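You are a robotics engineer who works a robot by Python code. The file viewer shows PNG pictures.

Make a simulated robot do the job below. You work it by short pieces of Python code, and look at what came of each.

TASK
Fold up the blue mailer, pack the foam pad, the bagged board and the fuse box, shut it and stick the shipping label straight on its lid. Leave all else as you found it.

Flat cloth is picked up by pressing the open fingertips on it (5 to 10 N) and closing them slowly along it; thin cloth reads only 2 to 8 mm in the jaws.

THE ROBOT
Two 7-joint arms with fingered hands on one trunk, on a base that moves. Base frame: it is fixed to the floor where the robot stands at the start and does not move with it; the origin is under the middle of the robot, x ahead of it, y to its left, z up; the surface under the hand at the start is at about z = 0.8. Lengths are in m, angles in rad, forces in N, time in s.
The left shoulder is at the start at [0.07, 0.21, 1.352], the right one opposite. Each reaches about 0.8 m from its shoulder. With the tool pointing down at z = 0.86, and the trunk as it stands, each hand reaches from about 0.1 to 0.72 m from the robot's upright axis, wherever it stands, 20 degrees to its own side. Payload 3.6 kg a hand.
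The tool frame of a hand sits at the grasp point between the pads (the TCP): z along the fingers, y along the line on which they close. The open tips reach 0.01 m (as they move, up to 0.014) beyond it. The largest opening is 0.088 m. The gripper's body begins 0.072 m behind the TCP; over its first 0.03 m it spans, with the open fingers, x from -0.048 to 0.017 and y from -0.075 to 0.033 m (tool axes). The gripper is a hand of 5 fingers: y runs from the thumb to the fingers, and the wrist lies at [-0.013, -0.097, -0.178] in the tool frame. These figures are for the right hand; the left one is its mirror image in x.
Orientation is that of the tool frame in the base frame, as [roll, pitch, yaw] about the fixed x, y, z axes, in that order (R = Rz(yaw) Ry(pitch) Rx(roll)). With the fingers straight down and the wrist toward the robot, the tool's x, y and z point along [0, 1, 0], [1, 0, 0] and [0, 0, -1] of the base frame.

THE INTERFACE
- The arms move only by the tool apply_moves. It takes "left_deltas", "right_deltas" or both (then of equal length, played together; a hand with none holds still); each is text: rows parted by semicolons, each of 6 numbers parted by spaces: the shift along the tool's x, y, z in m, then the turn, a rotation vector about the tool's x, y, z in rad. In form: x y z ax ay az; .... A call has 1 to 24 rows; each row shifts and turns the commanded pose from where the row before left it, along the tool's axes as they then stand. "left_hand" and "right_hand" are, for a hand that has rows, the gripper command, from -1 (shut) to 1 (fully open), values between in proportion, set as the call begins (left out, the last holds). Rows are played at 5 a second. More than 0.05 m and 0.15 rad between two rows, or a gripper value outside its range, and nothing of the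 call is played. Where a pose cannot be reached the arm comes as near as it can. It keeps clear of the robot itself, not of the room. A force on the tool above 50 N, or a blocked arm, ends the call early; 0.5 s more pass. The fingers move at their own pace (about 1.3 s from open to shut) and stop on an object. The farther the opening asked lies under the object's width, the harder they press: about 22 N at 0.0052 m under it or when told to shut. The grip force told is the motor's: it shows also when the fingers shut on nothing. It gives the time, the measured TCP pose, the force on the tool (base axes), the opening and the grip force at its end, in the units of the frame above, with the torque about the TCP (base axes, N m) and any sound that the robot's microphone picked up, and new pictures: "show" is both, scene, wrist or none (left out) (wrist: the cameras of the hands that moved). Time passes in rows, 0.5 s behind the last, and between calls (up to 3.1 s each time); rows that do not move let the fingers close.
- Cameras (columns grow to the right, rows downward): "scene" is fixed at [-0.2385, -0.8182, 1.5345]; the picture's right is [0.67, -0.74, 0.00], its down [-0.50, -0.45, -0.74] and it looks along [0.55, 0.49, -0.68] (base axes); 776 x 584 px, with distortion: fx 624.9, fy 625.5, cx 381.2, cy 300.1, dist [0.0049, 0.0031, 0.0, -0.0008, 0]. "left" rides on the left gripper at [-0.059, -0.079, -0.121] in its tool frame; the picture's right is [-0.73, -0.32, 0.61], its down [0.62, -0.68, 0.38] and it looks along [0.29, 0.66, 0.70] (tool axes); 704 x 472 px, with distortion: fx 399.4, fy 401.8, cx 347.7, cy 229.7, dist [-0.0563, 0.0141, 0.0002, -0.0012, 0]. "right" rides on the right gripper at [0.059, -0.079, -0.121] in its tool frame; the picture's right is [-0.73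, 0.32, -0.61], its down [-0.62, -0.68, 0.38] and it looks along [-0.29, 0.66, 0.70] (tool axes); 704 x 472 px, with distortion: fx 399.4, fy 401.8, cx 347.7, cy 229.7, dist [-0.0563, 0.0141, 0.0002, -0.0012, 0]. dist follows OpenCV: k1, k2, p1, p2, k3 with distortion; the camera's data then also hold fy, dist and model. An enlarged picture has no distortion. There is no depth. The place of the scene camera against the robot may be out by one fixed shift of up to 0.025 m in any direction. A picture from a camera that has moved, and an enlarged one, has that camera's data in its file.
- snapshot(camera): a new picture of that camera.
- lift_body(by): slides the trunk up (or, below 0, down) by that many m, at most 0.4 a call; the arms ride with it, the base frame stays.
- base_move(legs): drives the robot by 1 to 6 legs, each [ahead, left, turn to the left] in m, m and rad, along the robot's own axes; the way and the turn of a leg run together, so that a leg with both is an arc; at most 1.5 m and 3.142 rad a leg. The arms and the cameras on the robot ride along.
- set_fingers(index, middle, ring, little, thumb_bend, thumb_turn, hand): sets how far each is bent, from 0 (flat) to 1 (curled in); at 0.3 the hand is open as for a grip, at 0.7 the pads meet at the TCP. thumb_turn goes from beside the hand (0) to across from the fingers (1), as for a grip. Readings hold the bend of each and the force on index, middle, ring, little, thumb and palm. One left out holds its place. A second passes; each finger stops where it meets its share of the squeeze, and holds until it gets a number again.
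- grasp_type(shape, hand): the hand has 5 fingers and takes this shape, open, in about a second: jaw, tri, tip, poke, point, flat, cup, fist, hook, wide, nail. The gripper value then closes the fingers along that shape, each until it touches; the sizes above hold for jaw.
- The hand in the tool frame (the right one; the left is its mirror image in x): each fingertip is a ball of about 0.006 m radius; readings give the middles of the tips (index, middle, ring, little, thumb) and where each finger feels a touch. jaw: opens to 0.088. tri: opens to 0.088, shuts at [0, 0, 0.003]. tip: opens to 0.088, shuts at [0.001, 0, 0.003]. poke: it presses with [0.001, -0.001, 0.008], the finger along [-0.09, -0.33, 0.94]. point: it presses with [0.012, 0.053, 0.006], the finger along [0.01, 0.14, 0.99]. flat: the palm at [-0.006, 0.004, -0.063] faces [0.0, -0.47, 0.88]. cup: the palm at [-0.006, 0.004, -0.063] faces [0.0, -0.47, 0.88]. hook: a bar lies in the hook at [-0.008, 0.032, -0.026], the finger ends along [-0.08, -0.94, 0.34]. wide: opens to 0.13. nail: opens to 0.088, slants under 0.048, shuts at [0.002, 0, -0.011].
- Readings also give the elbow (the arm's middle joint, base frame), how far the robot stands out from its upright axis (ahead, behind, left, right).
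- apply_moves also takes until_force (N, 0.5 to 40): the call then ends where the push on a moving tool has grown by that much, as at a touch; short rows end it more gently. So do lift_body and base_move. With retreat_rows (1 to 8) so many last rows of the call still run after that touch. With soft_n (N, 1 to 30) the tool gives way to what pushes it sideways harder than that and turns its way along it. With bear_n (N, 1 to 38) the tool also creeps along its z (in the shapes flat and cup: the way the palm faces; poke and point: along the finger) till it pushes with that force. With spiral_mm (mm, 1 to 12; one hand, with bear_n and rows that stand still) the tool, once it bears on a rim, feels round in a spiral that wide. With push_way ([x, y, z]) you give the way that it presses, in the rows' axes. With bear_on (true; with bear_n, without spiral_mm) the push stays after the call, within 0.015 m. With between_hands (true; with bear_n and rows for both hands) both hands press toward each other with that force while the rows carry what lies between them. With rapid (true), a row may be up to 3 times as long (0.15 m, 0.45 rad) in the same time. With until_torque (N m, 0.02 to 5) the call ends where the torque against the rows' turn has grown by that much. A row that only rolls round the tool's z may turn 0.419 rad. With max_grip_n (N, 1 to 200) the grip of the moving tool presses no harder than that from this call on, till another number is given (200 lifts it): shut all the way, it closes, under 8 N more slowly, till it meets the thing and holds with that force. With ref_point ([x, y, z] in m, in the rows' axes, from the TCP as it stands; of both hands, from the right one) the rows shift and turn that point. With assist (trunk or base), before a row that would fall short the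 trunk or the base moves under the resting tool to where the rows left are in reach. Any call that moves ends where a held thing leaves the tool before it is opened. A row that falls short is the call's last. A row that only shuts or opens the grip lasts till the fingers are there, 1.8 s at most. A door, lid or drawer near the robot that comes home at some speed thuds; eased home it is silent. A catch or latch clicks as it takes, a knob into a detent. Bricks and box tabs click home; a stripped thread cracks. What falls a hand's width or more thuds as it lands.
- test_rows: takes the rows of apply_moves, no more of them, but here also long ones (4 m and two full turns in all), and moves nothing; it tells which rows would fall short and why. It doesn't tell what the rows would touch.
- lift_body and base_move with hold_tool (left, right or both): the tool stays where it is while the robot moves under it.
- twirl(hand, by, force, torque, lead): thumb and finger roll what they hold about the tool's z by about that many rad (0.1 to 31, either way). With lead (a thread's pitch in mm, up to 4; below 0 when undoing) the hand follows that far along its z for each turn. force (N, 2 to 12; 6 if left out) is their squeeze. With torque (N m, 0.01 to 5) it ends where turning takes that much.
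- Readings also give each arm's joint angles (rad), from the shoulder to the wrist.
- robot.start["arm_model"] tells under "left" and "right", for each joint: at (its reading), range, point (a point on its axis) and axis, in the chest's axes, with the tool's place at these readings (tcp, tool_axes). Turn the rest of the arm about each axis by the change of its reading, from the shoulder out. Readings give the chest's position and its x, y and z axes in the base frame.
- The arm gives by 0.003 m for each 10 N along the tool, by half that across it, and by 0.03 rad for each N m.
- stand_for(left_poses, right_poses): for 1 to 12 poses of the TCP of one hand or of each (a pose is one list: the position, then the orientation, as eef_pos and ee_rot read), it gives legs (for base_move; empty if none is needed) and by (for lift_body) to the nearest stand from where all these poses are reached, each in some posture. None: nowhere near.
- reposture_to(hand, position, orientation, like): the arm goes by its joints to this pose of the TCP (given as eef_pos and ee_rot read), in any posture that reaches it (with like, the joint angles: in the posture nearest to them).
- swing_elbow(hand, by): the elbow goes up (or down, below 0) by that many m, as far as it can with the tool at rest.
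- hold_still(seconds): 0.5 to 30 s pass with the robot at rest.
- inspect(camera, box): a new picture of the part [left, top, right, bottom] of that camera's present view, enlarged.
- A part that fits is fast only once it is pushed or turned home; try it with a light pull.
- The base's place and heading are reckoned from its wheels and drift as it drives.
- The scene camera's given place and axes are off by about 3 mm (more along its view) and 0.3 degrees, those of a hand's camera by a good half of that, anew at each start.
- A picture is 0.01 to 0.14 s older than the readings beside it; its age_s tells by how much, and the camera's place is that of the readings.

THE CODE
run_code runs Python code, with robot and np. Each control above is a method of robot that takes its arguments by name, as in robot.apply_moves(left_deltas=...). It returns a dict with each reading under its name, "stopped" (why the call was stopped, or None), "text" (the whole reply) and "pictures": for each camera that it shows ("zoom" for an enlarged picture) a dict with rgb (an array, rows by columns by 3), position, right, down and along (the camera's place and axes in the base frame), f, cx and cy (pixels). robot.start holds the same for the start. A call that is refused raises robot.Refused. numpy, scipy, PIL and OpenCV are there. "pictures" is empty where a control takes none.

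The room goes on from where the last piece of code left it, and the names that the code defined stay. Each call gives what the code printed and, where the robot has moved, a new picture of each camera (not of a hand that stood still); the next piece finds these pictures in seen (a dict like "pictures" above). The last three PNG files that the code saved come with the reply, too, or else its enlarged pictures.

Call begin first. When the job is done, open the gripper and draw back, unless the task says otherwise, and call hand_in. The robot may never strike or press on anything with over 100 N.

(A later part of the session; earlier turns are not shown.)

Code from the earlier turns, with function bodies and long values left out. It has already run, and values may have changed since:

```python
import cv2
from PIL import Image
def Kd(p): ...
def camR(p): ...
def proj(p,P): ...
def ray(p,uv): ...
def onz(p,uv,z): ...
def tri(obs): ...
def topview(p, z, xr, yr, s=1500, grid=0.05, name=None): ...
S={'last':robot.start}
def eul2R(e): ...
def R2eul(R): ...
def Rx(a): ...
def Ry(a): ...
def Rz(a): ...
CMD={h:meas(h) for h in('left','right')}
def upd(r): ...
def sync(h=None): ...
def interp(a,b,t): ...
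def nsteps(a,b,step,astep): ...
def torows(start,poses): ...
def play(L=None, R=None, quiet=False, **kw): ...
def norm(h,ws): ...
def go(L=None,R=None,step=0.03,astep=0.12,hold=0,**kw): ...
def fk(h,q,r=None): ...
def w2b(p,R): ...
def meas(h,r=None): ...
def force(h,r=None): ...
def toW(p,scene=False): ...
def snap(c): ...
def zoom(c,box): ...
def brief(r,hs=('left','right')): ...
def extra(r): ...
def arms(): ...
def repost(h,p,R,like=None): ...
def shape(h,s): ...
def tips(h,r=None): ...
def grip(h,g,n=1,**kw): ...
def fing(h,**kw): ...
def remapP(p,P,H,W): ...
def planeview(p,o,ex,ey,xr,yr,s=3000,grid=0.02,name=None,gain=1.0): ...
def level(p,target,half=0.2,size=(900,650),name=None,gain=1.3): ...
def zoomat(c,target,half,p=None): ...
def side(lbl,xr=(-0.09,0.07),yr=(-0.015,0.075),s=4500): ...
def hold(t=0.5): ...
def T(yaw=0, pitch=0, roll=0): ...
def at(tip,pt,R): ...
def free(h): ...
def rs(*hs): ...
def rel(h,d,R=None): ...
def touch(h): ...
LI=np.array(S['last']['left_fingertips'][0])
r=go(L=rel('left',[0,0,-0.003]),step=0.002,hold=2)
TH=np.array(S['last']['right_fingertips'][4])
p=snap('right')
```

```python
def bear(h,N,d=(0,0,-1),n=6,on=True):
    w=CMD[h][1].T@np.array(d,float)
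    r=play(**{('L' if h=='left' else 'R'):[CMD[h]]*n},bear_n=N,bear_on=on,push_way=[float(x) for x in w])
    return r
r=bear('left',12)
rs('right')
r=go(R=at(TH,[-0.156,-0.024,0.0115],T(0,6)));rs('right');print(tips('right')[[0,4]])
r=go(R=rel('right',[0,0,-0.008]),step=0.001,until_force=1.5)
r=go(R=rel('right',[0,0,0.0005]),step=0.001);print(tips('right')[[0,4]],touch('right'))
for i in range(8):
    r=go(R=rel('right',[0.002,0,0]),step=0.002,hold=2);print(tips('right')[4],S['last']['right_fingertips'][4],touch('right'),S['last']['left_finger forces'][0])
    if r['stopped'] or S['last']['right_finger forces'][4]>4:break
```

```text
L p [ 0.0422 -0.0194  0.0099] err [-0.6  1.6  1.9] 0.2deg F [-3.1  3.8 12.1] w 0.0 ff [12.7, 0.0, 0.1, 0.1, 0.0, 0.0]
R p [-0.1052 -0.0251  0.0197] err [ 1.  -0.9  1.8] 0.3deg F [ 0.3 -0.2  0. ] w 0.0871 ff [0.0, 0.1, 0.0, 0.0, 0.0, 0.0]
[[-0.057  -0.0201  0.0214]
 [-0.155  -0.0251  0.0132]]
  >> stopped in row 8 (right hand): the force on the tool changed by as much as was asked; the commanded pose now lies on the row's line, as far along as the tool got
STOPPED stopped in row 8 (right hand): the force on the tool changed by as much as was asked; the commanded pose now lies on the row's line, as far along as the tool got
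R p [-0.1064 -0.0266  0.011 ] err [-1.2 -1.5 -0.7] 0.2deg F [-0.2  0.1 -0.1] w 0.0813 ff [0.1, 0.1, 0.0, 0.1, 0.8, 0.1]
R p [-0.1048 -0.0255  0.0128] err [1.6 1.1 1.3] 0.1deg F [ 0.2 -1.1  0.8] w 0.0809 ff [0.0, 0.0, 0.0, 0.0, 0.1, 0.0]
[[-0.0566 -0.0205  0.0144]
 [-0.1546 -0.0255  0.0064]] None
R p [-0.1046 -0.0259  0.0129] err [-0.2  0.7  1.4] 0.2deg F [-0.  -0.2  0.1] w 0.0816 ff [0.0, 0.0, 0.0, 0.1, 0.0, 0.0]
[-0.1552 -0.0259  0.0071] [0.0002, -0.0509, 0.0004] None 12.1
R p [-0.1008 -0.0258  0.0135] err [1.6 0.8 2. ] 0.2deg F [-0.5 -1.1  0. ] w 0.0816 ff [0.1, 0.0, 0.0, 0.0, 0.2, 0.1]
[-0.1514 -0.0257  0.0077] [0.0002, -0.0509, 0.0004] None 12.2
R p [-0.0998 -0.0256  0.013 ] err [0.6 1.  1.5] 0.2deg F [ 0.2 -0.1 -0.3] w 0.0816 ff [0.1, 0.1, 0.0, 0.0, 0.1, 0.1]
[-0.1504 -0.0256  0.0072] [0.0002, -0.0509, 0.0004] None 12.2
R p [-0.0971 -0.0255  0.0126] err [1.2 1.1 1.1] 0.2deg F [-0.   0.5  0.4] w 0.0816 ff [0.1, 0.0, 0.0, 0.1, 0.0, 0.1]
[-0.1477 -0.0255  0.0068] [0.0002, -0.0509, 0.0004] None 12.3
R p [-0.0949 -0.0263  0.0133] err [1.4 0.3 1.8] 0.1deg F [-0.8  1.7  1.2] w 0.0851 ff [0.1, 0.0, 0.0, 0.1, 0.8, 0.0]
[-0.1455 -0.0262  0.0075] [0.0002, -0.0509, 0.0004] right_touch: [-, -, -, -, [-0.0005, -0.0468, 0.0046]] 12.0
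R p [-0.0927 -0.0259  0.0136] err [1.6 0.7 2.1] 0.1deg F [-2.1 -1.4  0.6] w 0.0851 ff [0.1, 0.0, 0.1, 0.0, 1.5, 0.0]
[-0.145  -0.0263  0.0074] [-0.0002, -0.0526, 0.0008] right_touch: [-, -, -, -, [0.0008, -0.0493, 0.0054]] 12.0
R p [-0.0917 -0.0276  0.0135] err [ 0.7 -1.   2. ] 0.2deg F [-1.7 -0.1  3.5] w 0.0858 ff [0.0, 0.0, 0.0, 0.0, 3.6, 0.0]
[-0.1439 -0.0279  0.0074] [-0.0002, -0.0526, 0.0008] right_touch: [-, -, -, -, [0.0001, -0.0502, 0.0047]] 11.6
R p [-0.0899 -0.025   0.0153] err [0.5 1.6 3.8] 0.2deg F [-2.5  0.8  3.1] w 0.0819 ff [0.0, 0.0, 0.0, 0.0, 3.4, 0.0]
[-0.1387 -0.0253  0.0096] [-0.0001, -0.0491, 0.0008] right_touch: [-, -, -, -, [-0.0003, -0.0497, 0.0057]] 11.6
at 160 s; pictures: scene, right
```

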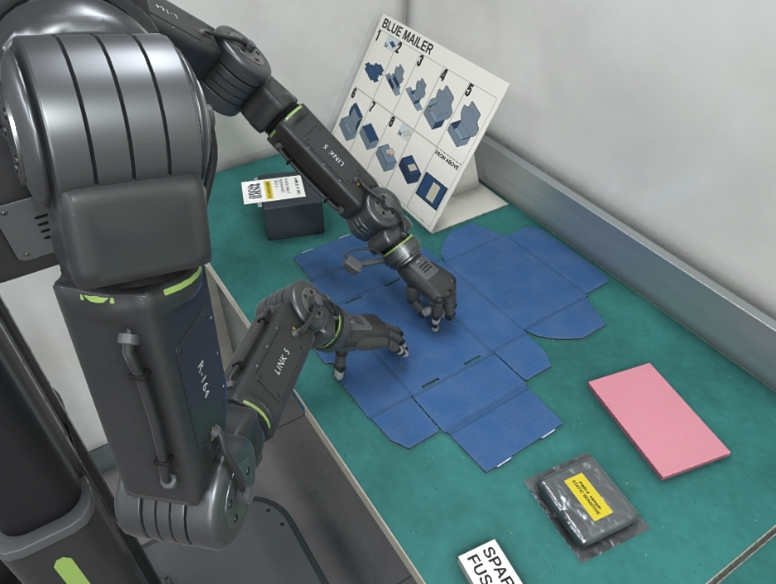

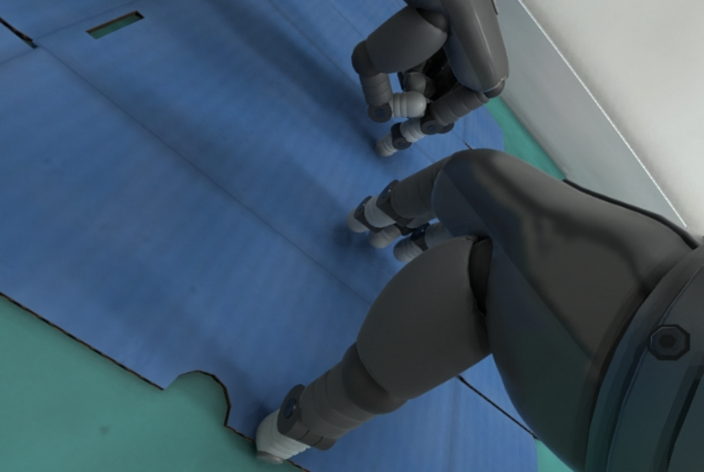

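```python
r=go(R=rel('right',[0,0,0.06]),quiet=True);rs('right')
shape('right','poke');hold(1.0)
RI=np.array(S['last']['right_fingertips'][0]);print(RI)
r=go(R=at(RI,[0.0,-0.17,0.06],T(40,12)));rs('right')
r=go(R=at(RI,[0.0,-0.17,0.016],T(40,12)));rs('right')
r=go(R=rel('right',[0,0,-0.012]),step=0.002,until_force=3)
sync()
pw=[float(x) for x in T(0,12).T@np.array([0,0,-1.])]
r=play([CMD['left']]*4,[CMD['right']]*4,bear_n=5,push_way=pw);sync()
r=go(L=rel('left',[-0.03,0,0]),R=rel('right',[-0.033,0,0]),step=0.005,bear_n=5,push_way=pw);arms()
```

```text
[0.0024 0.0001 0.0022]
R p [ 0.0029 -0.171   0.0638] err [1.8 1.2 1.7] 0.3deg F [-0.1  0.2 -1. ] w 0.0002 ff [0.1, 0.0, 0.0, 0.0, 0.0, 0.0]
R p [ 0.0008 -0.1713  0.0175] err [-0.3  0.9 -0.6] 0.3deg F [-0.7  0.5  0.6] w 0.0002 ff [0.0, 0.0, 0.1, 0.1, 0.0, 0.0]
  >> stopped in row 6 (right hand): the force on the tool changed by as much as was asked; the commanded pose now lies on the row's line, as far along as the tool got
STOPPED stopped in row 6 (right hand): the force on the tool changed by as much as was asked; the commanded pose now lies on the row's line, as far along as the tool got
R p [ 0.0009 -0.1715  0.0123] err [ 0.1 -0.2  6.8] 0.1deg F [-1.1 -0.7  1.9] w 0.0002 ff [1.8, 0.0, 0.0, 0.0, 0.0, 0.0]
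L p [ 0.0407 -0.0211  0.0105] err [-1.2 -1.9 -0.2] 0.1deg F [-0.9  0.4  5.1] w 0.0 ff [5.6, 0.0, 0.0, 0.0, 0.0, 0.1]
R p [-0.0002 -0.1729  0.0109] err [-1.1 -1.4 -1.4] 0.1deg F [0.3 1.3 3.3] w 0.0002 ff [3.2, 0.0, 0.0, 0.0, 0.0, 0.1]
L p [ 0.0132 -0.021   0.0109] err [2.5 0.  0.4] 0.1deg F [ 2.4 -0.2  4.7] w 0.0 ff [4.5, 0.1, 0.0, 0.0, 0.0, 0.0]
R p [-0.0315 -0.1738  0.0106] err [ 1.7 -0.9 -0.3] 0.4deg F [2.7 1.4 5.1] w 0.0002 ff [6.0, 0.0, 0.0, 0.0, 0.0, 0.1]
left q [0.934, 0.344, -1.955, 1.201, -0.506, 0.04, 1.559] elbowW [-0.1293  0.291   0.3683]
right q [0.187, 0.84, -1.038, 1.6, 0.363, -0.178, 0.346] elbowW [-0.309  -0.4195  0.3339]
chestW [-0.4297  0.0012  0.5522] base [-0.1088, -0.2637, -0.278]
at 173 s; pictures: scene, right, left
```

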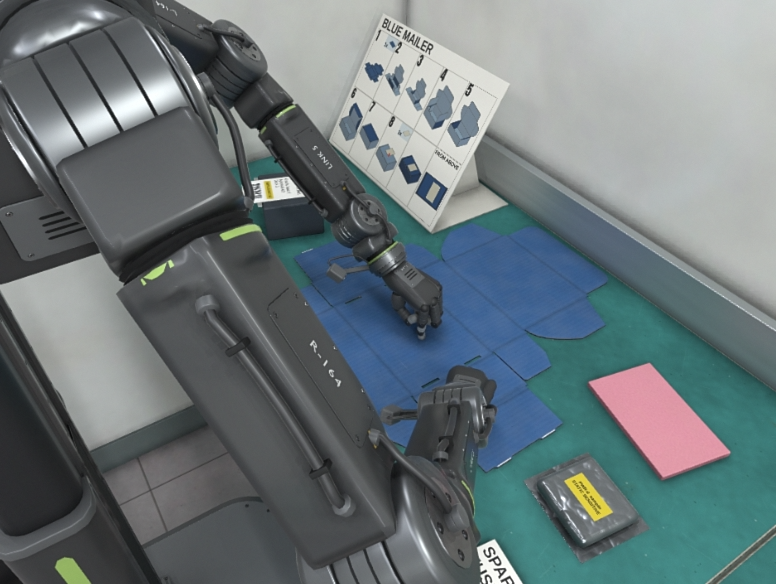

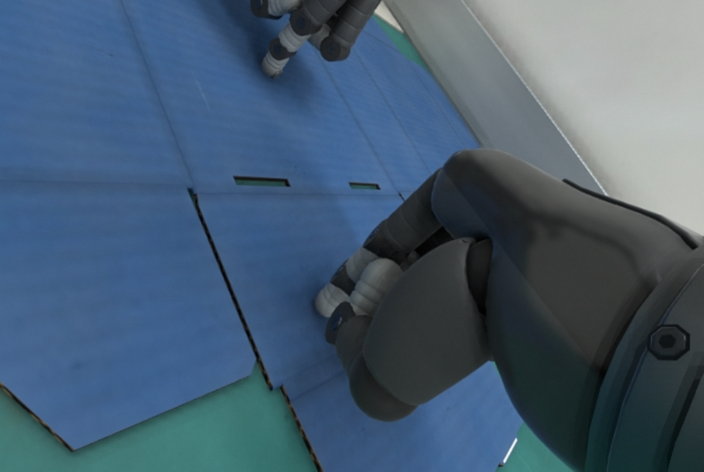

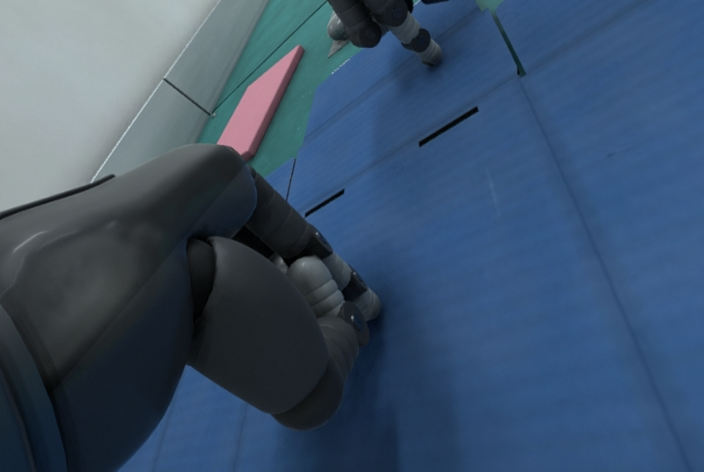

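```python
sync()
r=bear('left',12,n=4)
r=go(R=rel('right',[0,0,0.06]),quiet=True);rs('right')
shape('right','point');hold(1.0)
RP=np.array(S['last']['right_fingertips'][0]);print(S['last']['right_fingertips'])
r=go(R=at(RP,[0.02,-0.16,0.06],T(20,25)));rs('right')
r=go(R=at(RP,[0.02,-0.16,0.016],T(20,25)));rs('right');print(tips('right'))
r=go(R=rel('right',[0,0,-0.012]),step=0.002,until_force=2)
pw=[float(x) for x in CMD['right'][1].T@np.array([0,0,-1.])]
r=play(R=[CMD['right']]*5,bear_n=4,push_way=pw);sync('right');print(touch('right'),S['last']['right_fingertips'][0])
for i in range(3):
    r=go(R=rel('right',[-0.008,0,0]),step=0.002,bear_n=4,push_way=pw);print(touch('right'),S['last']['right_fingertips'][0])
```

```text
L p [ 0.0131 -0.0208  0.0108] err [-0.1  0.2 -0.1] 0.2deg F [ 1.6  1.6 12.8] w 0.0 ff [12.0, 0.0, 0.0, 0.0, 0.1, 0.1]
[[0.0101, 0.0496, 0.0012], [-0.0076, -0.0058, -0.0474], [-0.0211, -0.0079, -0.0532], [-0.0307, -0.0075, -0.0554], [0.0146, 0.026, -0.0214]]
R p [-0.0186 -0.184   0.0398] err [ 0.6  1.1 -0.3] 0.5deg F [-0.  -0.2  0.7] w 0.0002 ff [0.1, 0.0, 0.0, 0.0, 0.0, 0.0]
R p [-0.0196 -0.1864 -0.0034] err [-0.3 -1.4  0.5] 0.3deg F [ 0.1 -0.7  0.8] w 0.0002 ff [0.1, 0.0, 0.0, 0.1, 0.0, 0.0]
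[[ 0.0197 -0.1614  0.0165]
 [-0.0409 -0.202   0.0371]
 [-0.0404 -0.2162  0.0415]
 [-0.0377 -0.2254  0.0437]
 [-0.011  -0.1676  0.0269]]
  >> stopped in row 6 (right hand): the force on the tool changed by as much as was asked; the commanded pose now lies on the row's line, as far along as the tool got
STOPPED stopped in row 6 (right hand): the force on the tool changed by as much as was asked; the commanded pose now lies on the row's line, as far along as the tool got
R p [-0.0187 -0.1859 -0.0123] err [0.9 0.6 3.1] 0.1deg F [0.4 0.1 0.2] w 0.0807 ff [0.1, 0.1, 0.0, 0.1, 0.1, 0.0]
R p [-0.0185 -0.1854 -0.0154] err [ 0.2  0.5 -3.1] 0.2deg F [-0.6  0.6  3.3] w 0.0 ff [1.2, 0.0, 0.0, 0.0, 2.4, 0.1]
right_touch: [[0.0116, 0.0509, 0.0038], -, -, -, [0.0137, 0.0053, -0.0173]] [0.0116, 0.0532, 0.0001]
R p [-0.0257 -0.1847 -0.0136] err [0.8 0.7 1.8] 0.1deg F [ 1.9 -0.5  3.6] w 0.0 ff [0.4, 0.0, 0.0, 0.0, 3.9, 0.0]
right_touch: [[0.0117, 0.0495, 0.0054], -, -, -, [0.0134, 0.0033, -0.0177]] [0.0119, 0.0524, 0.0]
R p [-0.0341 -0.186  -0.0133] err [ 0.4 -0.6  2.1] 0.2deg F [2.  0.6 4.2] w 0.0808 ff [0.1, 0.1, 0.0, 0.0, 3.9, 0.0]
right_touch: [-, -, -, -, [0.0151, 0.0034, -0.0156]] [0.0113, 0.0524, -0.0007]
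R p [-0.0428 -0.1853 -0.0134] err [-0.3  0.1  2. ] 0.2deg F [ 1.2 -0.9  4.2] w 0.0002 ff [0.3, 0.1, 0.0, 0.0, 3.8, 0.0]
right_touch: [-, -, -, -, [0.014, 0.0042, -0.0165]] [0.0115, 0.0535, -0.0003]
at 188 s; pictures: scene, right
```

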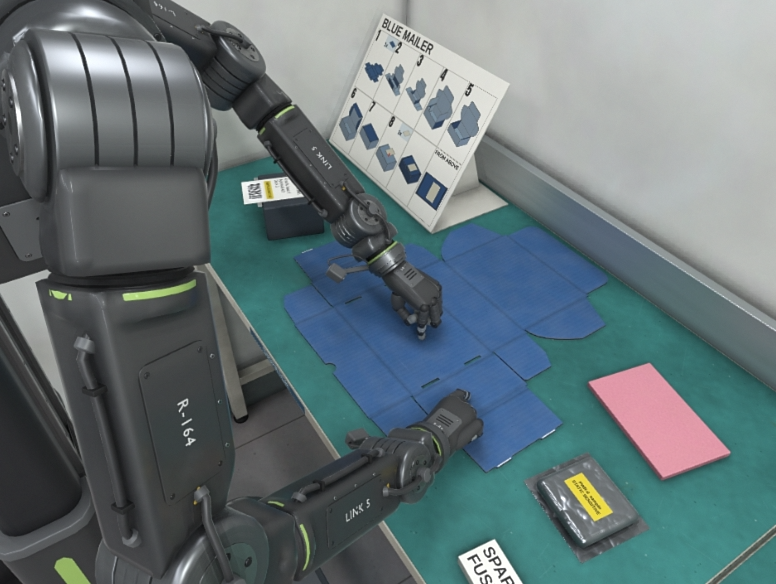

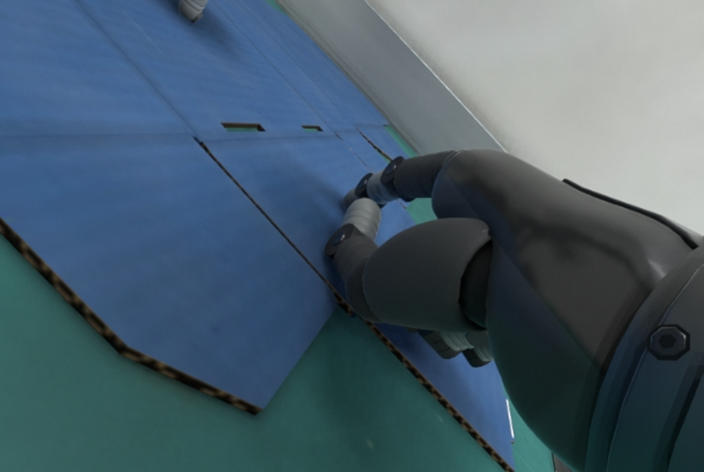

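```python
r=go(R=rel('right',[0,0,0.06]),quiet=True);rs('right')
shape('right','flat');hold(2.0)
print(S['last']['right_fingertips']);RF=np.array(S['last']['right_fingertips'][1])
r=go(R=at(RF,[0.03,-0.16,0.05],T(20,0)));rs('right')
r=go(R=at(RF,[0.03,-0.16,0.016],T(20,0)));rs('right');print(tips('right'))
r=go(R=rel('right',[0,0,-0.012]),step=0.002,until_force=2)
pw=[0,0,1.]
r=play(R=[CMD['right']]*5,bear_n=3,push_way=pw);sync('right');print(touch('right'),S['last']['right_fingertips'][1])
for i in range(3):
    r=go(R=rel('right',[-0.008,0,0]),step=0.002,bear_n=3,push_way=pw);print(touch('right'),S['last']['right_fingertips'][1])
r=hold(1.0);brief(r)
```

```text
[[0.0095, 0.0807, -0.0202], [-0.0088, 0.0896, -0.0158], [-0.0267, 0.0819, -0.0201], [-0.0458, 0.0634, -0.0309], [0.0335, 0.0466, -0.0402]]
R p [-0.0571 -0.1824  0.0348] err [ 0.1 -0.   0.6] 0.5deg F [ 1.1 -0.1 -0.7] w 0.0001 ff [0.0, 0.0, 0.0, 0.1, 0.0, 0.0]
R p [-0.0573 -0.1812  0.0002] err [-0.1  1.2 -0. ] 0.1deg F [-0.4  0.1  0.7] w 0.0001 ff [0.0, 0.0, 0.0, 0.0, 0.0, 0.1]
[[ 0.0153 -0.1446  0.0205]
 [ 0.0299 -0.1588  0.016 ]
 [ 0.0288 -0.1782  0.0203]
 [ 0.018  -0.2025  0.0311]
 [-0.025  -0.1338  0.0405]]
  >> stopped in row 6 (right hand): the force on the tool changed by as much as was asked; the commanded pose now lies on the row's line, as far along as the tool got
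STOPPED stopped in row 6 (right hand): the force on the tool changed by as much as was asked; the commanded pose now lies on the row's line, as far along as the tool got
R p [-0.0564 -0.1815 -0.01  ] err [ 0.9 -0.3  1.8] 0.3deg F [ 0.3 -0.3  1. ] w 0.0001 ff [0.1, 1.1, 0.0, 0.0, 0.0, 0.0]
R p [-0.0572 -0.1822 -0.0103] err [-0.8 -0.7 -0.3] 0.1deg F [ 0.1 -0.7  3.2] w 0.0001 ff [0.1, 2.2, 0.0, 0.0, 0.1, 0.1]
right_touch: [-, [-0.0096, 0.0902, -0.0121], -, -, -] [-0.0089, 0.0898, -0.0171]
R p [-0.065  -0.1813 -0.0111] err [ 0.2  0.9 -0.8] 0.1deg F [ 1.3 -0.3  3.5] w 0.0001 ff [0.1, 3.2, 0.0, 0.0, 0.0, 0.0]
right_touch: [-, [-0.0086, 0.0902, -0.0135], -, -, -] [-0.0089, 0.0898, -0.0171]
R p [-0.0721 -0.1821 -0.01  ] err [1.1 0.1 0.3] 0.2deg F [1.5 0.2 3.6] w 0.0001 ff [0.1, 3.7, 0.1, 0.0, 0.0, 0.0]
right_touch: [-, [-0.0089, 0.0889, -0.0118], -, -, -] [-0.0084, 0.089, -0.0161]
R p [-0.0802 -0.1818 -0.0102] err [0.9 0.5 0.1] 0.2deg F [ 3.2 -0.2  2.9] w 0.0001 ff [0.0, 4.0, 0.0, 0.0, 0.0, 0.1]
right_touch: [-, [-0.0089, 0.0895, -0.0118], -, -, -] [-0.0084, 0.089, -0.0161]
L p [ 0.012  -0.0208  0.0117] err [-1.2  0.3  0.8] 0.2deg F [ 1.   1.7 12.8] w 0.0 ff [12.0, 0.0, 0.0, 0.0, 0.1, 0.0]
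R p [-0.0823 -0.1829 -0.0103] err [-1.1 -0.7  0. ] 0.2deg F [1.4 0.2 4.5] w 0.0001 ff [0.1, 4.2, 0.0, 0.0, 0.1, 0.1]
at 203 s; pictures: scene, right
```

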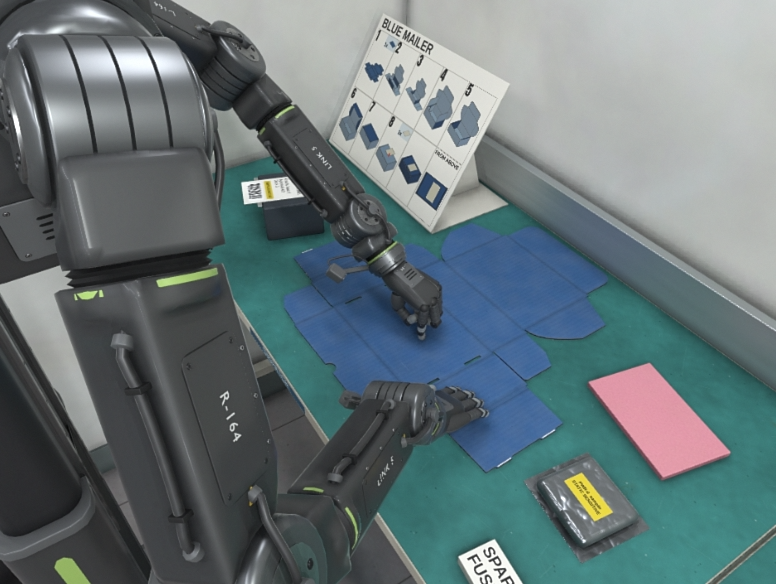

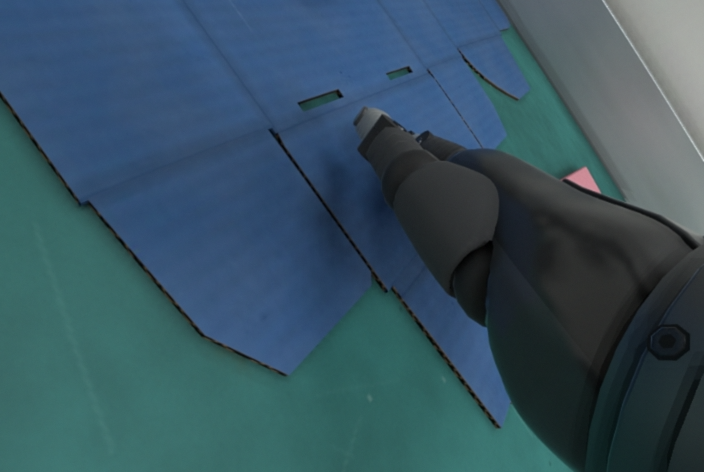

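```python
sync()
r=go(L=rel('left',[0,0,0.05]),R=rel('right',[0,0,0.06]),quiet=True);rs()
shape('right','poke');hold(1.0)
r=go(L=at(LI,[0.105,0.237,0.05],T(-10,8)),R=at(RI,[0.105,-0.233,0.05],T(10,8)));rs()
r=go(L=at(LI,[0.105,0.237,0.014],T(-10,8)),R=at(RI,[0.105,-0.233,0.014],T(10,8)));rs()
r=go(L=rel('left',[0,0,-0.012]),step=0.002,until_force=2.5);print(tips('left')[0])
r=go(R=rel('right',[0,0,-0.012]),step=0.002,until_force=2.5);print(tips('right')[0])
pw=[float(x) for x in T(0,8).T@np.array([0,0,-1.])]
r=play([CMD['left']]*3,[CMD['right']]*3,bear_n=2,push_way=pw);sync()
r=go(L=rel('left',[-0.045,0,0]),R=rel('right',[-0.045,0,0]),step=0.005,bear_n=2,push_way=pw);arms()
print(tips('left')[0],tips('right')[0])
```

```text
L p [0.105  0.2394 0.0501] err [-1.1  0.6 -2.2] 0.5deg F [ 0.1 -0.4  0.2] w 0.0 ff [0.0, 0.0, 0.0, 0.0, 0.0, 0.0]
R p [ 0.1055 -0.2339  0.0539] err [0.5 1.5 1.7] 0.4deg F [-0.3  0.4  0.6] w 0.0001 ff [0.0, 0.0, 0.0, 0.1, 0.0, 0.0]
L p [0.1055 0.2373 0.0172] err [-0.5 -1.4  0.9] 0.2deg F [ 0.3 -0.6 -0.9] w 0.0 ff [0.0, 0.0, 0.0, 0.1, 0.1, 0.1]
R p [ 0.1037 -0.2349  0.0162] err [-1.4  0.5  0. ] 0.4deg F [-0.3 -0.2 -0.9] w 0.0001 ff [0.0, 0.0, 0.0, 0.0, 0.1, 0.1]
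  >> stopped in row 6 (left hand): the force on the tool changed by as much as was asked; the commanded pose now lies on the row's line, as far along as the tool got
STOPPED stopped in row 6 (left hand): the force on the tool changed by as much as was asked; the commanded pose now lies on the row's line, as far along as the tool got
L p [0.1077 0.238  0.0079] err [2.2 0.7 2.7] 0.1deg F [ 0.4 -0.2  1.1] w 0.0 ff [0.4, 0.0, 0.0, 0.1, 0.0, 0.0]
[0.1068 0.2363 0.0056]
  >> stopped in row 6 (right hand): the force on the tool changed by as much as was asked; the commanded pose now lies on the row's line, as far along as the tool got
STOPPED stopped in row 6 (right hand): the force on the tool changed by as much as was asked; the commanded pose now lies on the row's line, as far along as the tool got
R p [ 0.1045 -0.2365  0.0087] err [ 0.8 -1.5  4.5] 0.1deg F [ 0.3  0.9 -0.2] w 0.0001 ff [0.1, 0.0, 0.1, 0.0, 0.0, 0.1]
[ 0.1035 -0.2347  0.0063]
L p [0.1057 0.2386 0.009 ] err [-2.   0.6  1.1] 0.2deg F [ 0.6 -1.2  2.1] w 0.0 ff [2.6, 0.0, 0.0, 0.0, 0.0, 0.1]
R p [ 0.1031 -0.2349  0.009 ] err [-1.4  1.6  0.3] 0.2deg F [-0.5  1.8  4.6] w 0.0001 ff [4.5, 0.0, 0.0, 0.1, 0.0, 0.1]
L p [0.0612 0.2385 0.0084] err [ 0.5 -0.1 -0.6] 0.2deg F [0.8 0.4 1.7] w 0.0 ff [2.1, 0.0, 0.1, 0.1, 0.1, 0.0]
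R p [ 0.0587 -0.2352  0.0076] err [ 0.6 -0.3 -1.4] 0.2deg F [ 0.7  0.1 -0.5] w 0.0001 ff [0.8, 0.0, 0.0, 0.0, 0.1, 0.1]
left q [0.887, 0.785, -1.899, 1.421, -0.3, -0.538, 1.923] elbowW [-0.1846  0.4098  0.3961]
right q [0.073, 0.531, -0.494, 1.428, 0.267, -0.511, 0.356] elbowW [-0.3183 -0.3512  0.282 ]
chestW [-0.4311  0.0021  0.5521] base [-0.1088, -0.2637, -0.278]
[0.0625 0.2363 0.0052] [ 0.0562 -0.2332  0.0051]
at 217 s; pictures: scene, right, left
```

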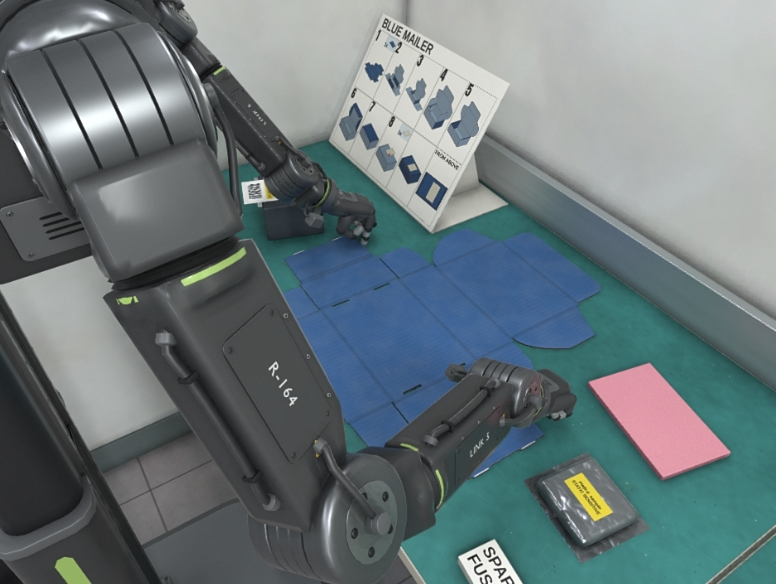

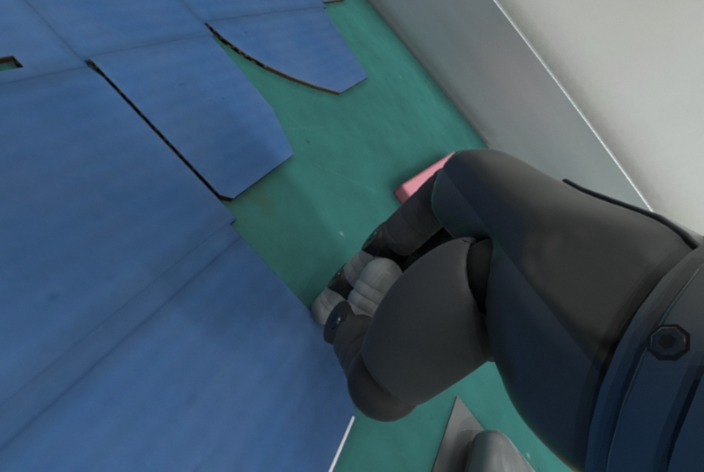

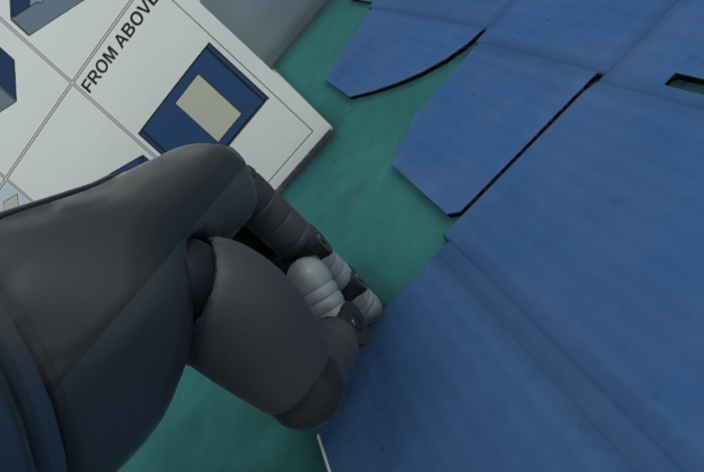

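```python
sync()
r=go(L=rel('left',[-0.128,0,0]),R=rel('right',[-0.125,0,0]),step=0.0055,bear_n=2,push_way=pw)
print(tips('left')[0],tips('right')[0]);sync()
r=go(L=[rel('left',[0.004,0,0.005]),rel('left',[0.03,0,0.12])],R=[rel('right',[0.004,0,0.005]),rel('right',[0.03,0,0.12])]);rs()
r=upd(robot.base_move(legs=[[-0.13,0,0]]));extra(r);sync();arms();brief(r)
pl=snap('left');pr=snap('right')
a=topview(pl,0.003,(-0.32,0.25),(-0.32,0.32),s=1200);b=topview(pr,0.003,(-0.32,0.25),(-0.32,0.32),s=1200)
Image.fromarray(np.hstack([a,b])).save('top.png')
```

```text
L p [-0.0659  0.2373  0.0077] err [ 0.9 -1.2 -0.7] 0.0deg F [ 0.5 -0.2  1.8] w 0.0 ff [2.3, 0.0, 0.0, 0.0, 0.0, 0.1]
R p [-0.0668 -0.2355  0.0088] err [-0.5 -0.3  1.2] 0.0deg F [ 1.6 -0.4  1.9] w 0.0001 ff [1.7, 0.1, 0.1, 0.0, 0.0, 0.0]
[-0.0646  0.2351  0.0045] [-0.0668 -0.2333  0.0054]
L p [-0.0368  0.2382  0.1283] err [-0.9  0.9  0.6] 0.1deg F [0.2 0.3 0. ] w 0.0 ff [0.0, 0.0, 0.0, 0.1, 0.1, 0.0]
R p [-0.0374 -0.2369  0.128 ] err [-0.6 -1.4 -0.8] 0.1deg F [ 0.1 -1.  -0.3] w 0.0001 ff [0.0, 0.0, 0.1, 0.0, 0.1, 0.1]
left q [0.904, 1.19, -1.833, 2.136, -0.175, -0.831, 1.649] elbowW [-0.3852  0.4864  0.4602]
right q [-0.332, 0.714, -0.239, 2.136, 0.223, -0.84, 0.478] elbowW [-0.5413 -0.403   0.3195]
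chestW [-0.561   0.0032  0.5514] base [-0.241, -0.2229, -0.269]
L p [-0.1637  0.2394  0.1265] err [0. 0. 0.] 0.0deg F [0.3 0.2 0.2] w 0.0 ff [0.1, 0.1, 0.1, 0.0, 0.0, 0.0]
R p [-0.1658 -0.2366  0.1273] err [0. 0. 0.] 0.0deg F [ 0.5 -0.4  0.2] w 0.0001 ff [0.0, 0.0, 0.1, 0.0, 0.0, 0.1]
at 227 s; pictures: scene, right, left, top.png
```

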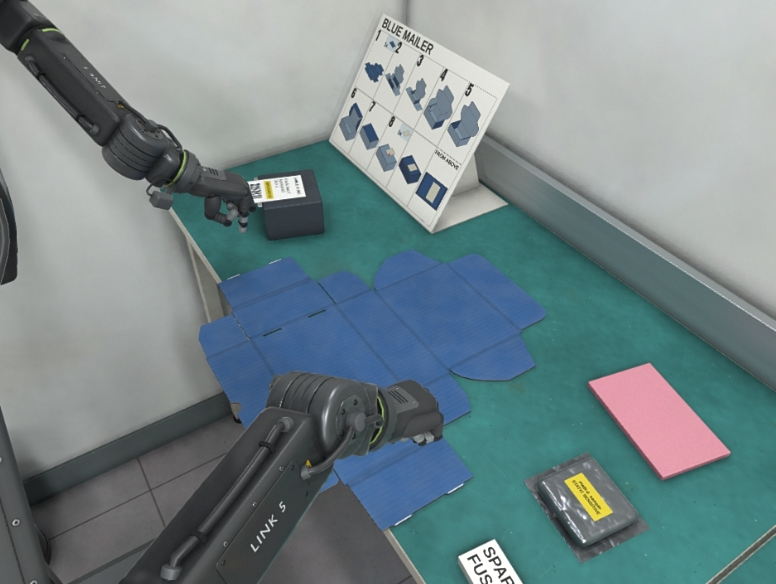

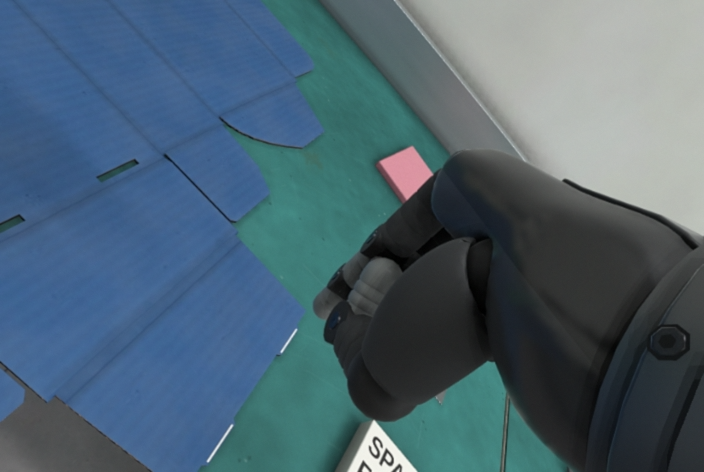

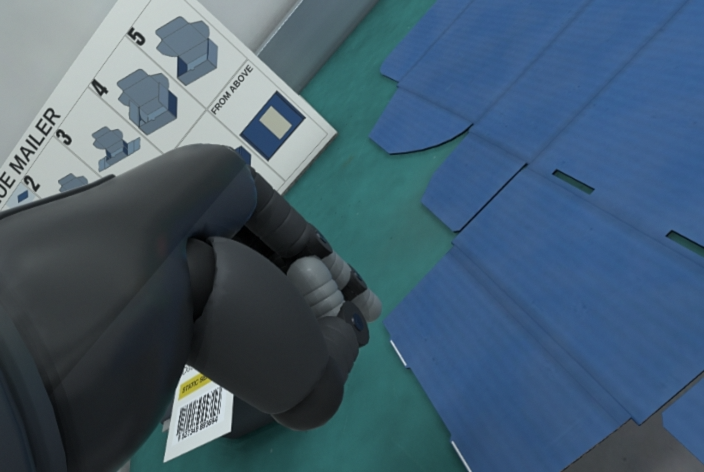

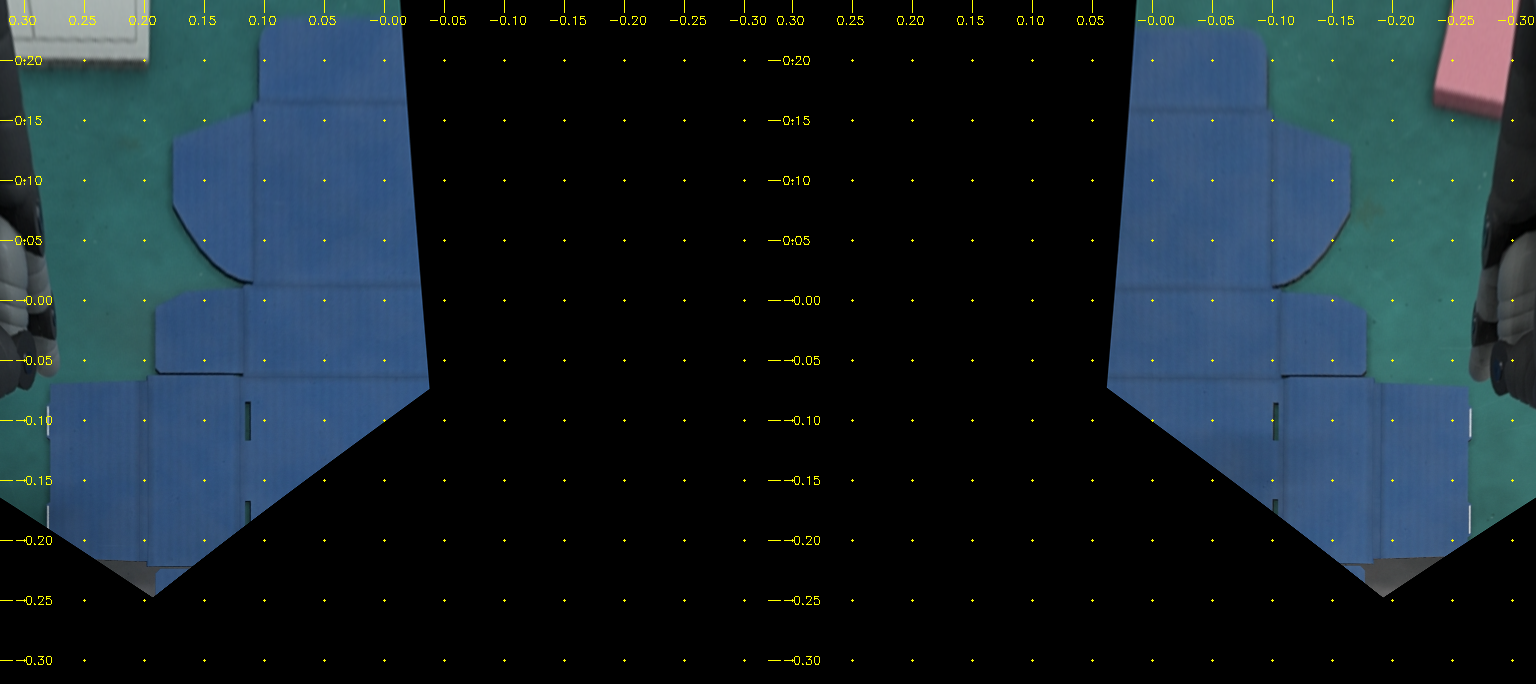

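```python
B=dict(u=-0.142,v=0.004,yaw=0.0,z=0.003)
A=dict(F=0,Bk=0,lid=0,tuck=0,eFL=0,eFR=0,eBL=0,eBR=0,wL=0,wR=0,oL=0,oR=0,sL=0,sR=0,iL=0,iR=0)
DU,DV,HF,HB,HO,HS,HI,LL,LT=0.0778,0.116,0.0745,0.076,0.075,0.008,0.073,0.151,0.070
def H4(R=np.eye(3),t=(0,0,0)):
    M=np.eye(4);M[:3,:3]=R;M[:3,3]=t;return M
def child(M,off,yaw,ang): # child frame: x away from hinge, y along hinge, z inner normal
    return M@H4(Rz(yaw),off)@H4(Ry(-ang))
def frames(A=None,B_=None):
    A=A or globals()['A'];b=B_ or B
    M={'base':H4(Rz(b['yaw']),[b['u'],b['v'],b['z']])}
    M['F']=child(M['base'],[-DU,0,0],180,A['F']);M['Bk']=child(M['base'],[DU,0,0],0,A['Bk'])
    M['lid']=child(M['Bk'],[HB,0,0],0,A['lid']);M['tuck']=child(M['lid'],[LL,0,0],0,A['tuck'])
    for s,sg in(('L',1),('R',-1)):
        M['eF'+s]=child(M['F'],[0,-sg*0.1115,0],-sg*90,A['eF'+s]);M['eB'+s]=child(M['Bk'],[0,sg*0.1115,0],sg*90,A['eB'+s])
        M['w'+s]=child(M['lid'],[0,sg*0.104,0],sg*90,A['w'+s])
        M['o'+s]=child(M['base'],[0,sg*DV,0],sg*90,A['o'+s]);M['s'+s]=child(M['o'+s],[HO,0,0],0,A['s'+s]);M['i'+s]=child(M['s'+s],[HS,0,0],0,A['i'+s])
    return M
def rect(a,b,w): return [(a,-w),(b,-w),(b,w),(a,w)]
POLY={'base':rect(-DU,DU,DV),'F':rect(0,HF,0.1115),'Bk':rect(0,HB,0.1115),'lid':rect(0,LL,0.104),
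 'tuck':[(0,-0.099),(0.05,-0.099),(0.065,-0.093),(LT,-0.08),(LT,0.08),(0.065,0.093),(0.05,0.099),(0,0.099)]}
ear=[(0,0.003),(0.069,0.003),(0.072,0.006),(0.072,0.058),(0.047,0.0725),(0,0.0725)]
wing=[(0,0.002),(0.02,0.008),(0.04,0.027),(0.067,0.068),(0.067,0.121),(0,0.145)]
for s,sg in(('L',1),('R',-1)):
    POLY['eF'+s]=[(x,sg*y) for x,y in ear];POLY['eB'+s]=[(x,-sg*y) for x,y in ear];POLY['w'+s]=[(x,-sg*y) for x,y in wing]
    POLY['o'+s]=rect(0,HO,DU);POLY['s'+s]=rect(0,HS,0.075);POLY['i'+s]=rect(0,HI,0.073)
def pp(name,x,y,z=0,A=None,B_=None): return (frames(A,B_)[name]@np.array([x,y,z,1.]))[:3]
def overlay(p,name=None,A=None,only=None,col=(255,255,0),im=None,gain=1.3,B_=None):
    if im is None: im=np.clip(p['rgb']*float(gain),0,255).astype(np.uint8).copy()
    M=frames(A,B_)
    for k,poly in POLY.items():
        if only and k not in only: continue
        P=np.array([[x,y,0,1.] for x,y in poly+poly[:1]])
        P=np.vstack([np.linspace(P[i],P[i+1],6) for i in range(len(P)-1)])@M[k].T
        uv=proj(p,P[:,:3])
        for a,b in zip(uv[:-1],uv[1:]):
            if max(abs(a).max(),abs(b).max())<2500: cv2.line(im,tuple(np.round(a*16).astype(int).tolist()),tuple(np.round(b*16).astype(int).tolist()),col,1,cv2.LINE_AA,4)
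    if name: Image.fromarray(im).save(name)
    return im
def w(**k):
    a=dict(A);a.update(k);return a
r=go(L=at(LI,[-0.115,-0.005,0.05],T(-70,12)),R=([-0.27,-0.16,0.12],T(10,12)));rs()
r=go(L=at(LI,[-0.115,-0.005,0.015],T(-70,12)));rs()
r=go(L=rel('left',[0,0,-0.010]),step=0.002,until_force=3)
r=bear('left',10,n=4)
shape('right','nail');grip('right',-0.1,8,quiet=True);fing('right',index=1.0);r=hold(1.5)
TH=np.array(r['right_fingertips'][4]);print(r['right_fingertips'],r['right_bend']);rs('right')
r=go(R=at(TH,[-0.32,-0.025,0.05],T(15,15)));rs('right');arms()
overlay(snap('right'),'o1.png');overlay(snap('left'),'o2.png');
```

```text
L p [-0.1135 -0.0066  0.0533] err [-0.4 -1.7  0.9] 0.3deg F [-1.1  0.1  0.4] w 0.0 ff [0.0, 0.1, 0.1, 0.2, 0.1, 0.0]
R p [-0.2704 -0.1595  0.1206] err [-0.4  0.5  0.6] 0.2deg F [-0.3  1.1  0.5] w 0.0001 ff [0.1, 0.0, 0.1, 0.0, 0.0, 0.0]
L p [-0.1118 -0.0038  0.017 ] err [ 1.2  1.  -0.4] 0.2deg F [ 0.7  0.5 -0.1] w 0.0 ff [0.0, 0.0, 0.0, 0.0, 0.1, 0.0]
  >> stopped in row 5 (left hand): the force on the tool changed by as much as was asked; the commanded pose now lies on the row's line, as far along as the tool got
STOPPED stopped in row 5 (left hand): the force on the tool changed by as much as was asked; the commanded pose now lies on the row's line, as far along as the tool got
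L p [-0.1129 -0.0038  0.011 ] err [-1.  0.  4.] 0.1deg F [ 0.6 -0.   1.1] w 0.0 ff [0.4, 0.0, 0.0, 0.0, 0.0, 0.1]
L p [-0.1132 -0.0036  0.0106] err [-0.3  0.2 -0.4] 0.3deg F [0.8 2.  8.7] w 0.0 ff [9.3, 0.0, 0.0, 0.1, 0.0, 0.0]
[[0.0055, -0.0038, -0.0486], [-0.0066, -0.0033, -0.0388], [-0.0203, -0.0056, -0.0471], [-0.0309, -0.0075, -0.052], [-0.0005, -0.0265, -0.0118]] [1.0, 0.93, 0.95, 0.96, 0.39, 1.0]
R p [-0.2928 -0.0172  0.0448] err [-0.3 -0.1 -0.7] 0.1deg F [ 0.7 -0.3 -0.4] w 0.0282 ff [0.1, 0.0, 0.0, 0.1, 0.0, 0.0]
left q [0.937, 0.374, -1.957, 1.196, -0.103, 0.077, 1.15] elbowW [-0.2598  0.3004  0.3689]
right q [-0.574, 0.169, -0.634, 1.908, -0.831, -0.574, 0.796] elbowW [-0.6401 -0.241   0.2856]
chestW [-0.562   0.0021  0.5513] base [-0.241, -0.2229, -0.269]
at 242 s; pictures: scene, right, left, o1.png, o2.png
```

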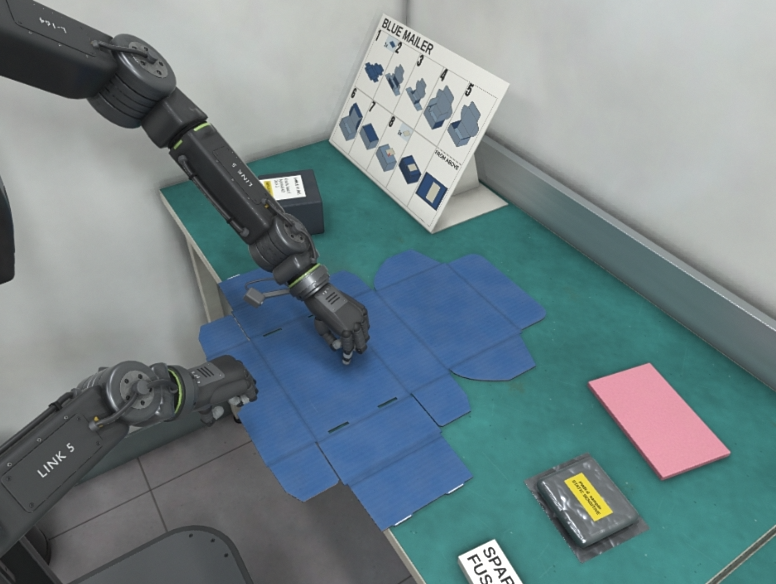

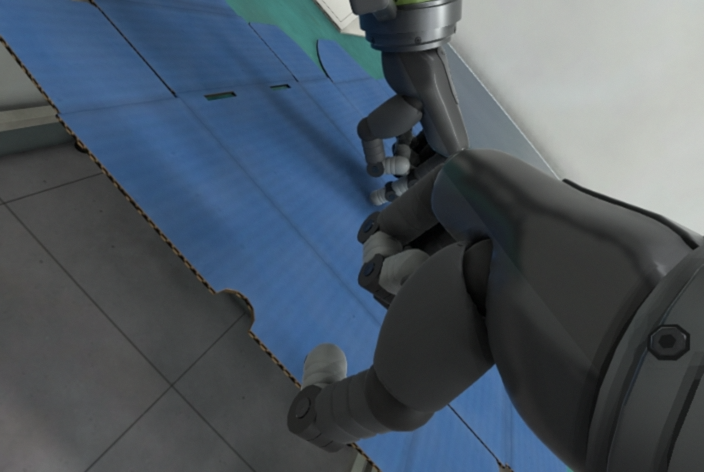

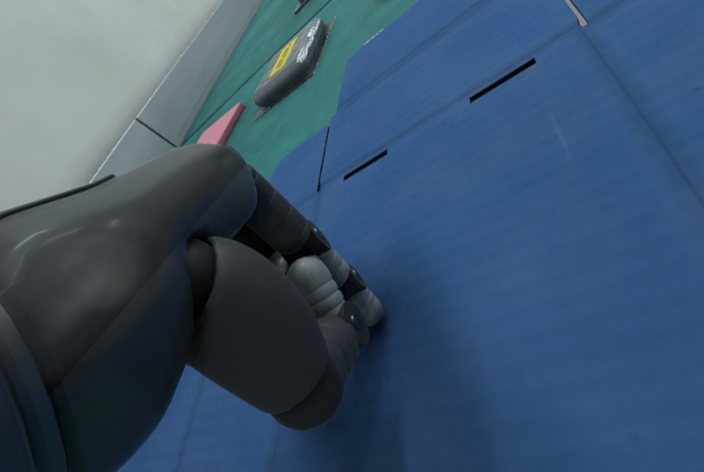

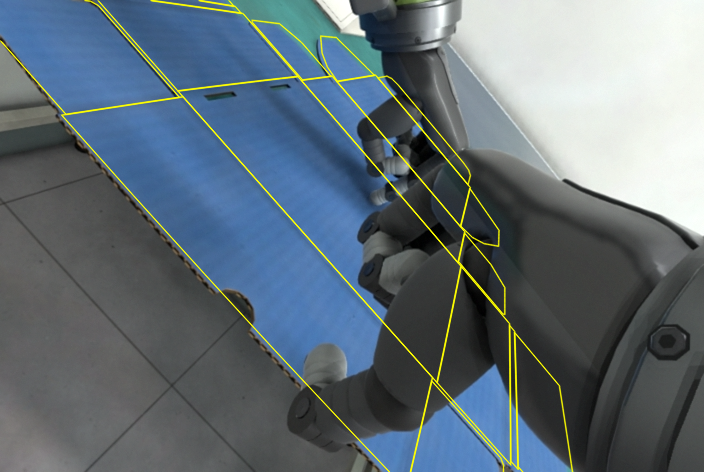

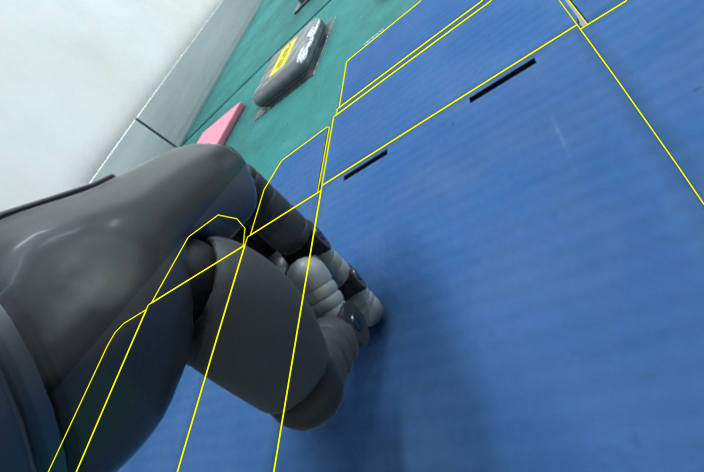

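```python
def fpt(th,r=0.061,v=-0.025): return pp('F',r,-(v-B['v']),-0.009,w(F=th))
Rf=T(10,18)
r=go(R=[at(TH,[-0.31,-0.025,-0.011],Rf)]);rs('right')
r=go(R=[at(TH,[-0.282,-0.025,-0.011],Rf)],step=0.006,until_force=3)
for th in(10,20,40,60):
    r=go(R=[at(TH,fpt(t),Rf) for t in (th-10,th-5,th)],step=0.006,hold=2);print(th,touch('right'))
overlay(snap('right'),'o1.png',A=w(F=60))
r=go(R=[at(TH,fpt(t),Rf) for t in (50,40,30,20,10,0,-5)],step=0.006,hold=2)
overlay(snap('right'),'o2.png',A=w(F=20));
```

```text
R p [-0.2815 -0.0201 -0.0142] err [ 0.2 -0.6 -0.2] 0.3deg F [-0.1 -0.5 -0.1] w 0.0282 ff [0.0, 0.1, 0.0, 0.0, 0.0, 0.0]
R p [-0.2544 -0.0188 -0.0136] err [-0.8  0.7  0.4] 0.5deg F [ 0.2 -0.3  0.6] w 0.0282 ff [0.0, 0.0, 0.1, 0.0, 0.3, 0.0]
R p [-0.2538 -0.018   0.0016] err [-0.7  1.5 -0.1] 0.6deg F [-0.  -0.2 -2.2] w 0.0286 ff [0.1, 0.1, 0.1, 0.1, 2.5, 0.0]
10 right_touch: [-, -, -, -, [-0.0002, -0.0265, -0.016]]
R p [-0.2535 -0.0177  0.0102] err [-1.6  1.8 -2.2] 0.7deg F [-0.8  0.5 -2.5] w 0.0297 ff [0.1, 0.0, 0.1, 0.0, 3.2, 0.1]
20 right_touch: [-, -, -, -, [0.0, -0.0261, -0.0149]]
R p [-0.2458 -0.0181  0.0319] err [-1.8  1.4 -0.4] 0.7deg F [-4.3 -0.8 -3. ] w 0.0306 ff [0.1, 0.0, 0.0, 0.0, 5.2, 0.1]
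40 right_touch: [-, -, -, -, [0.0009, -0.0256, -0.0129]]
R p [-0.232  -0.0186  0.0472] err [-2.2  0.9 -1.1] 0.7deg F [-5.1 -0.2 -3. ] w 0.0306 ff [0.1, 0.1, 0.0, 0.0, 5.4, 0.0]
60 right_touch: [-, -, -, -, [0.0007, -0.0254, -0.0119]]
R p [-0.2509 -0.0184 -0.0131] err [0.6 1.1 1.2] 0.4deg F [-1.6  0.4  3.2] w 0.0288 ff [0.0, 3.1, 0.1, 0.0, 0.3, 0.1]
at 254 s; pictures: scene, right, o1.png, o2.png
```

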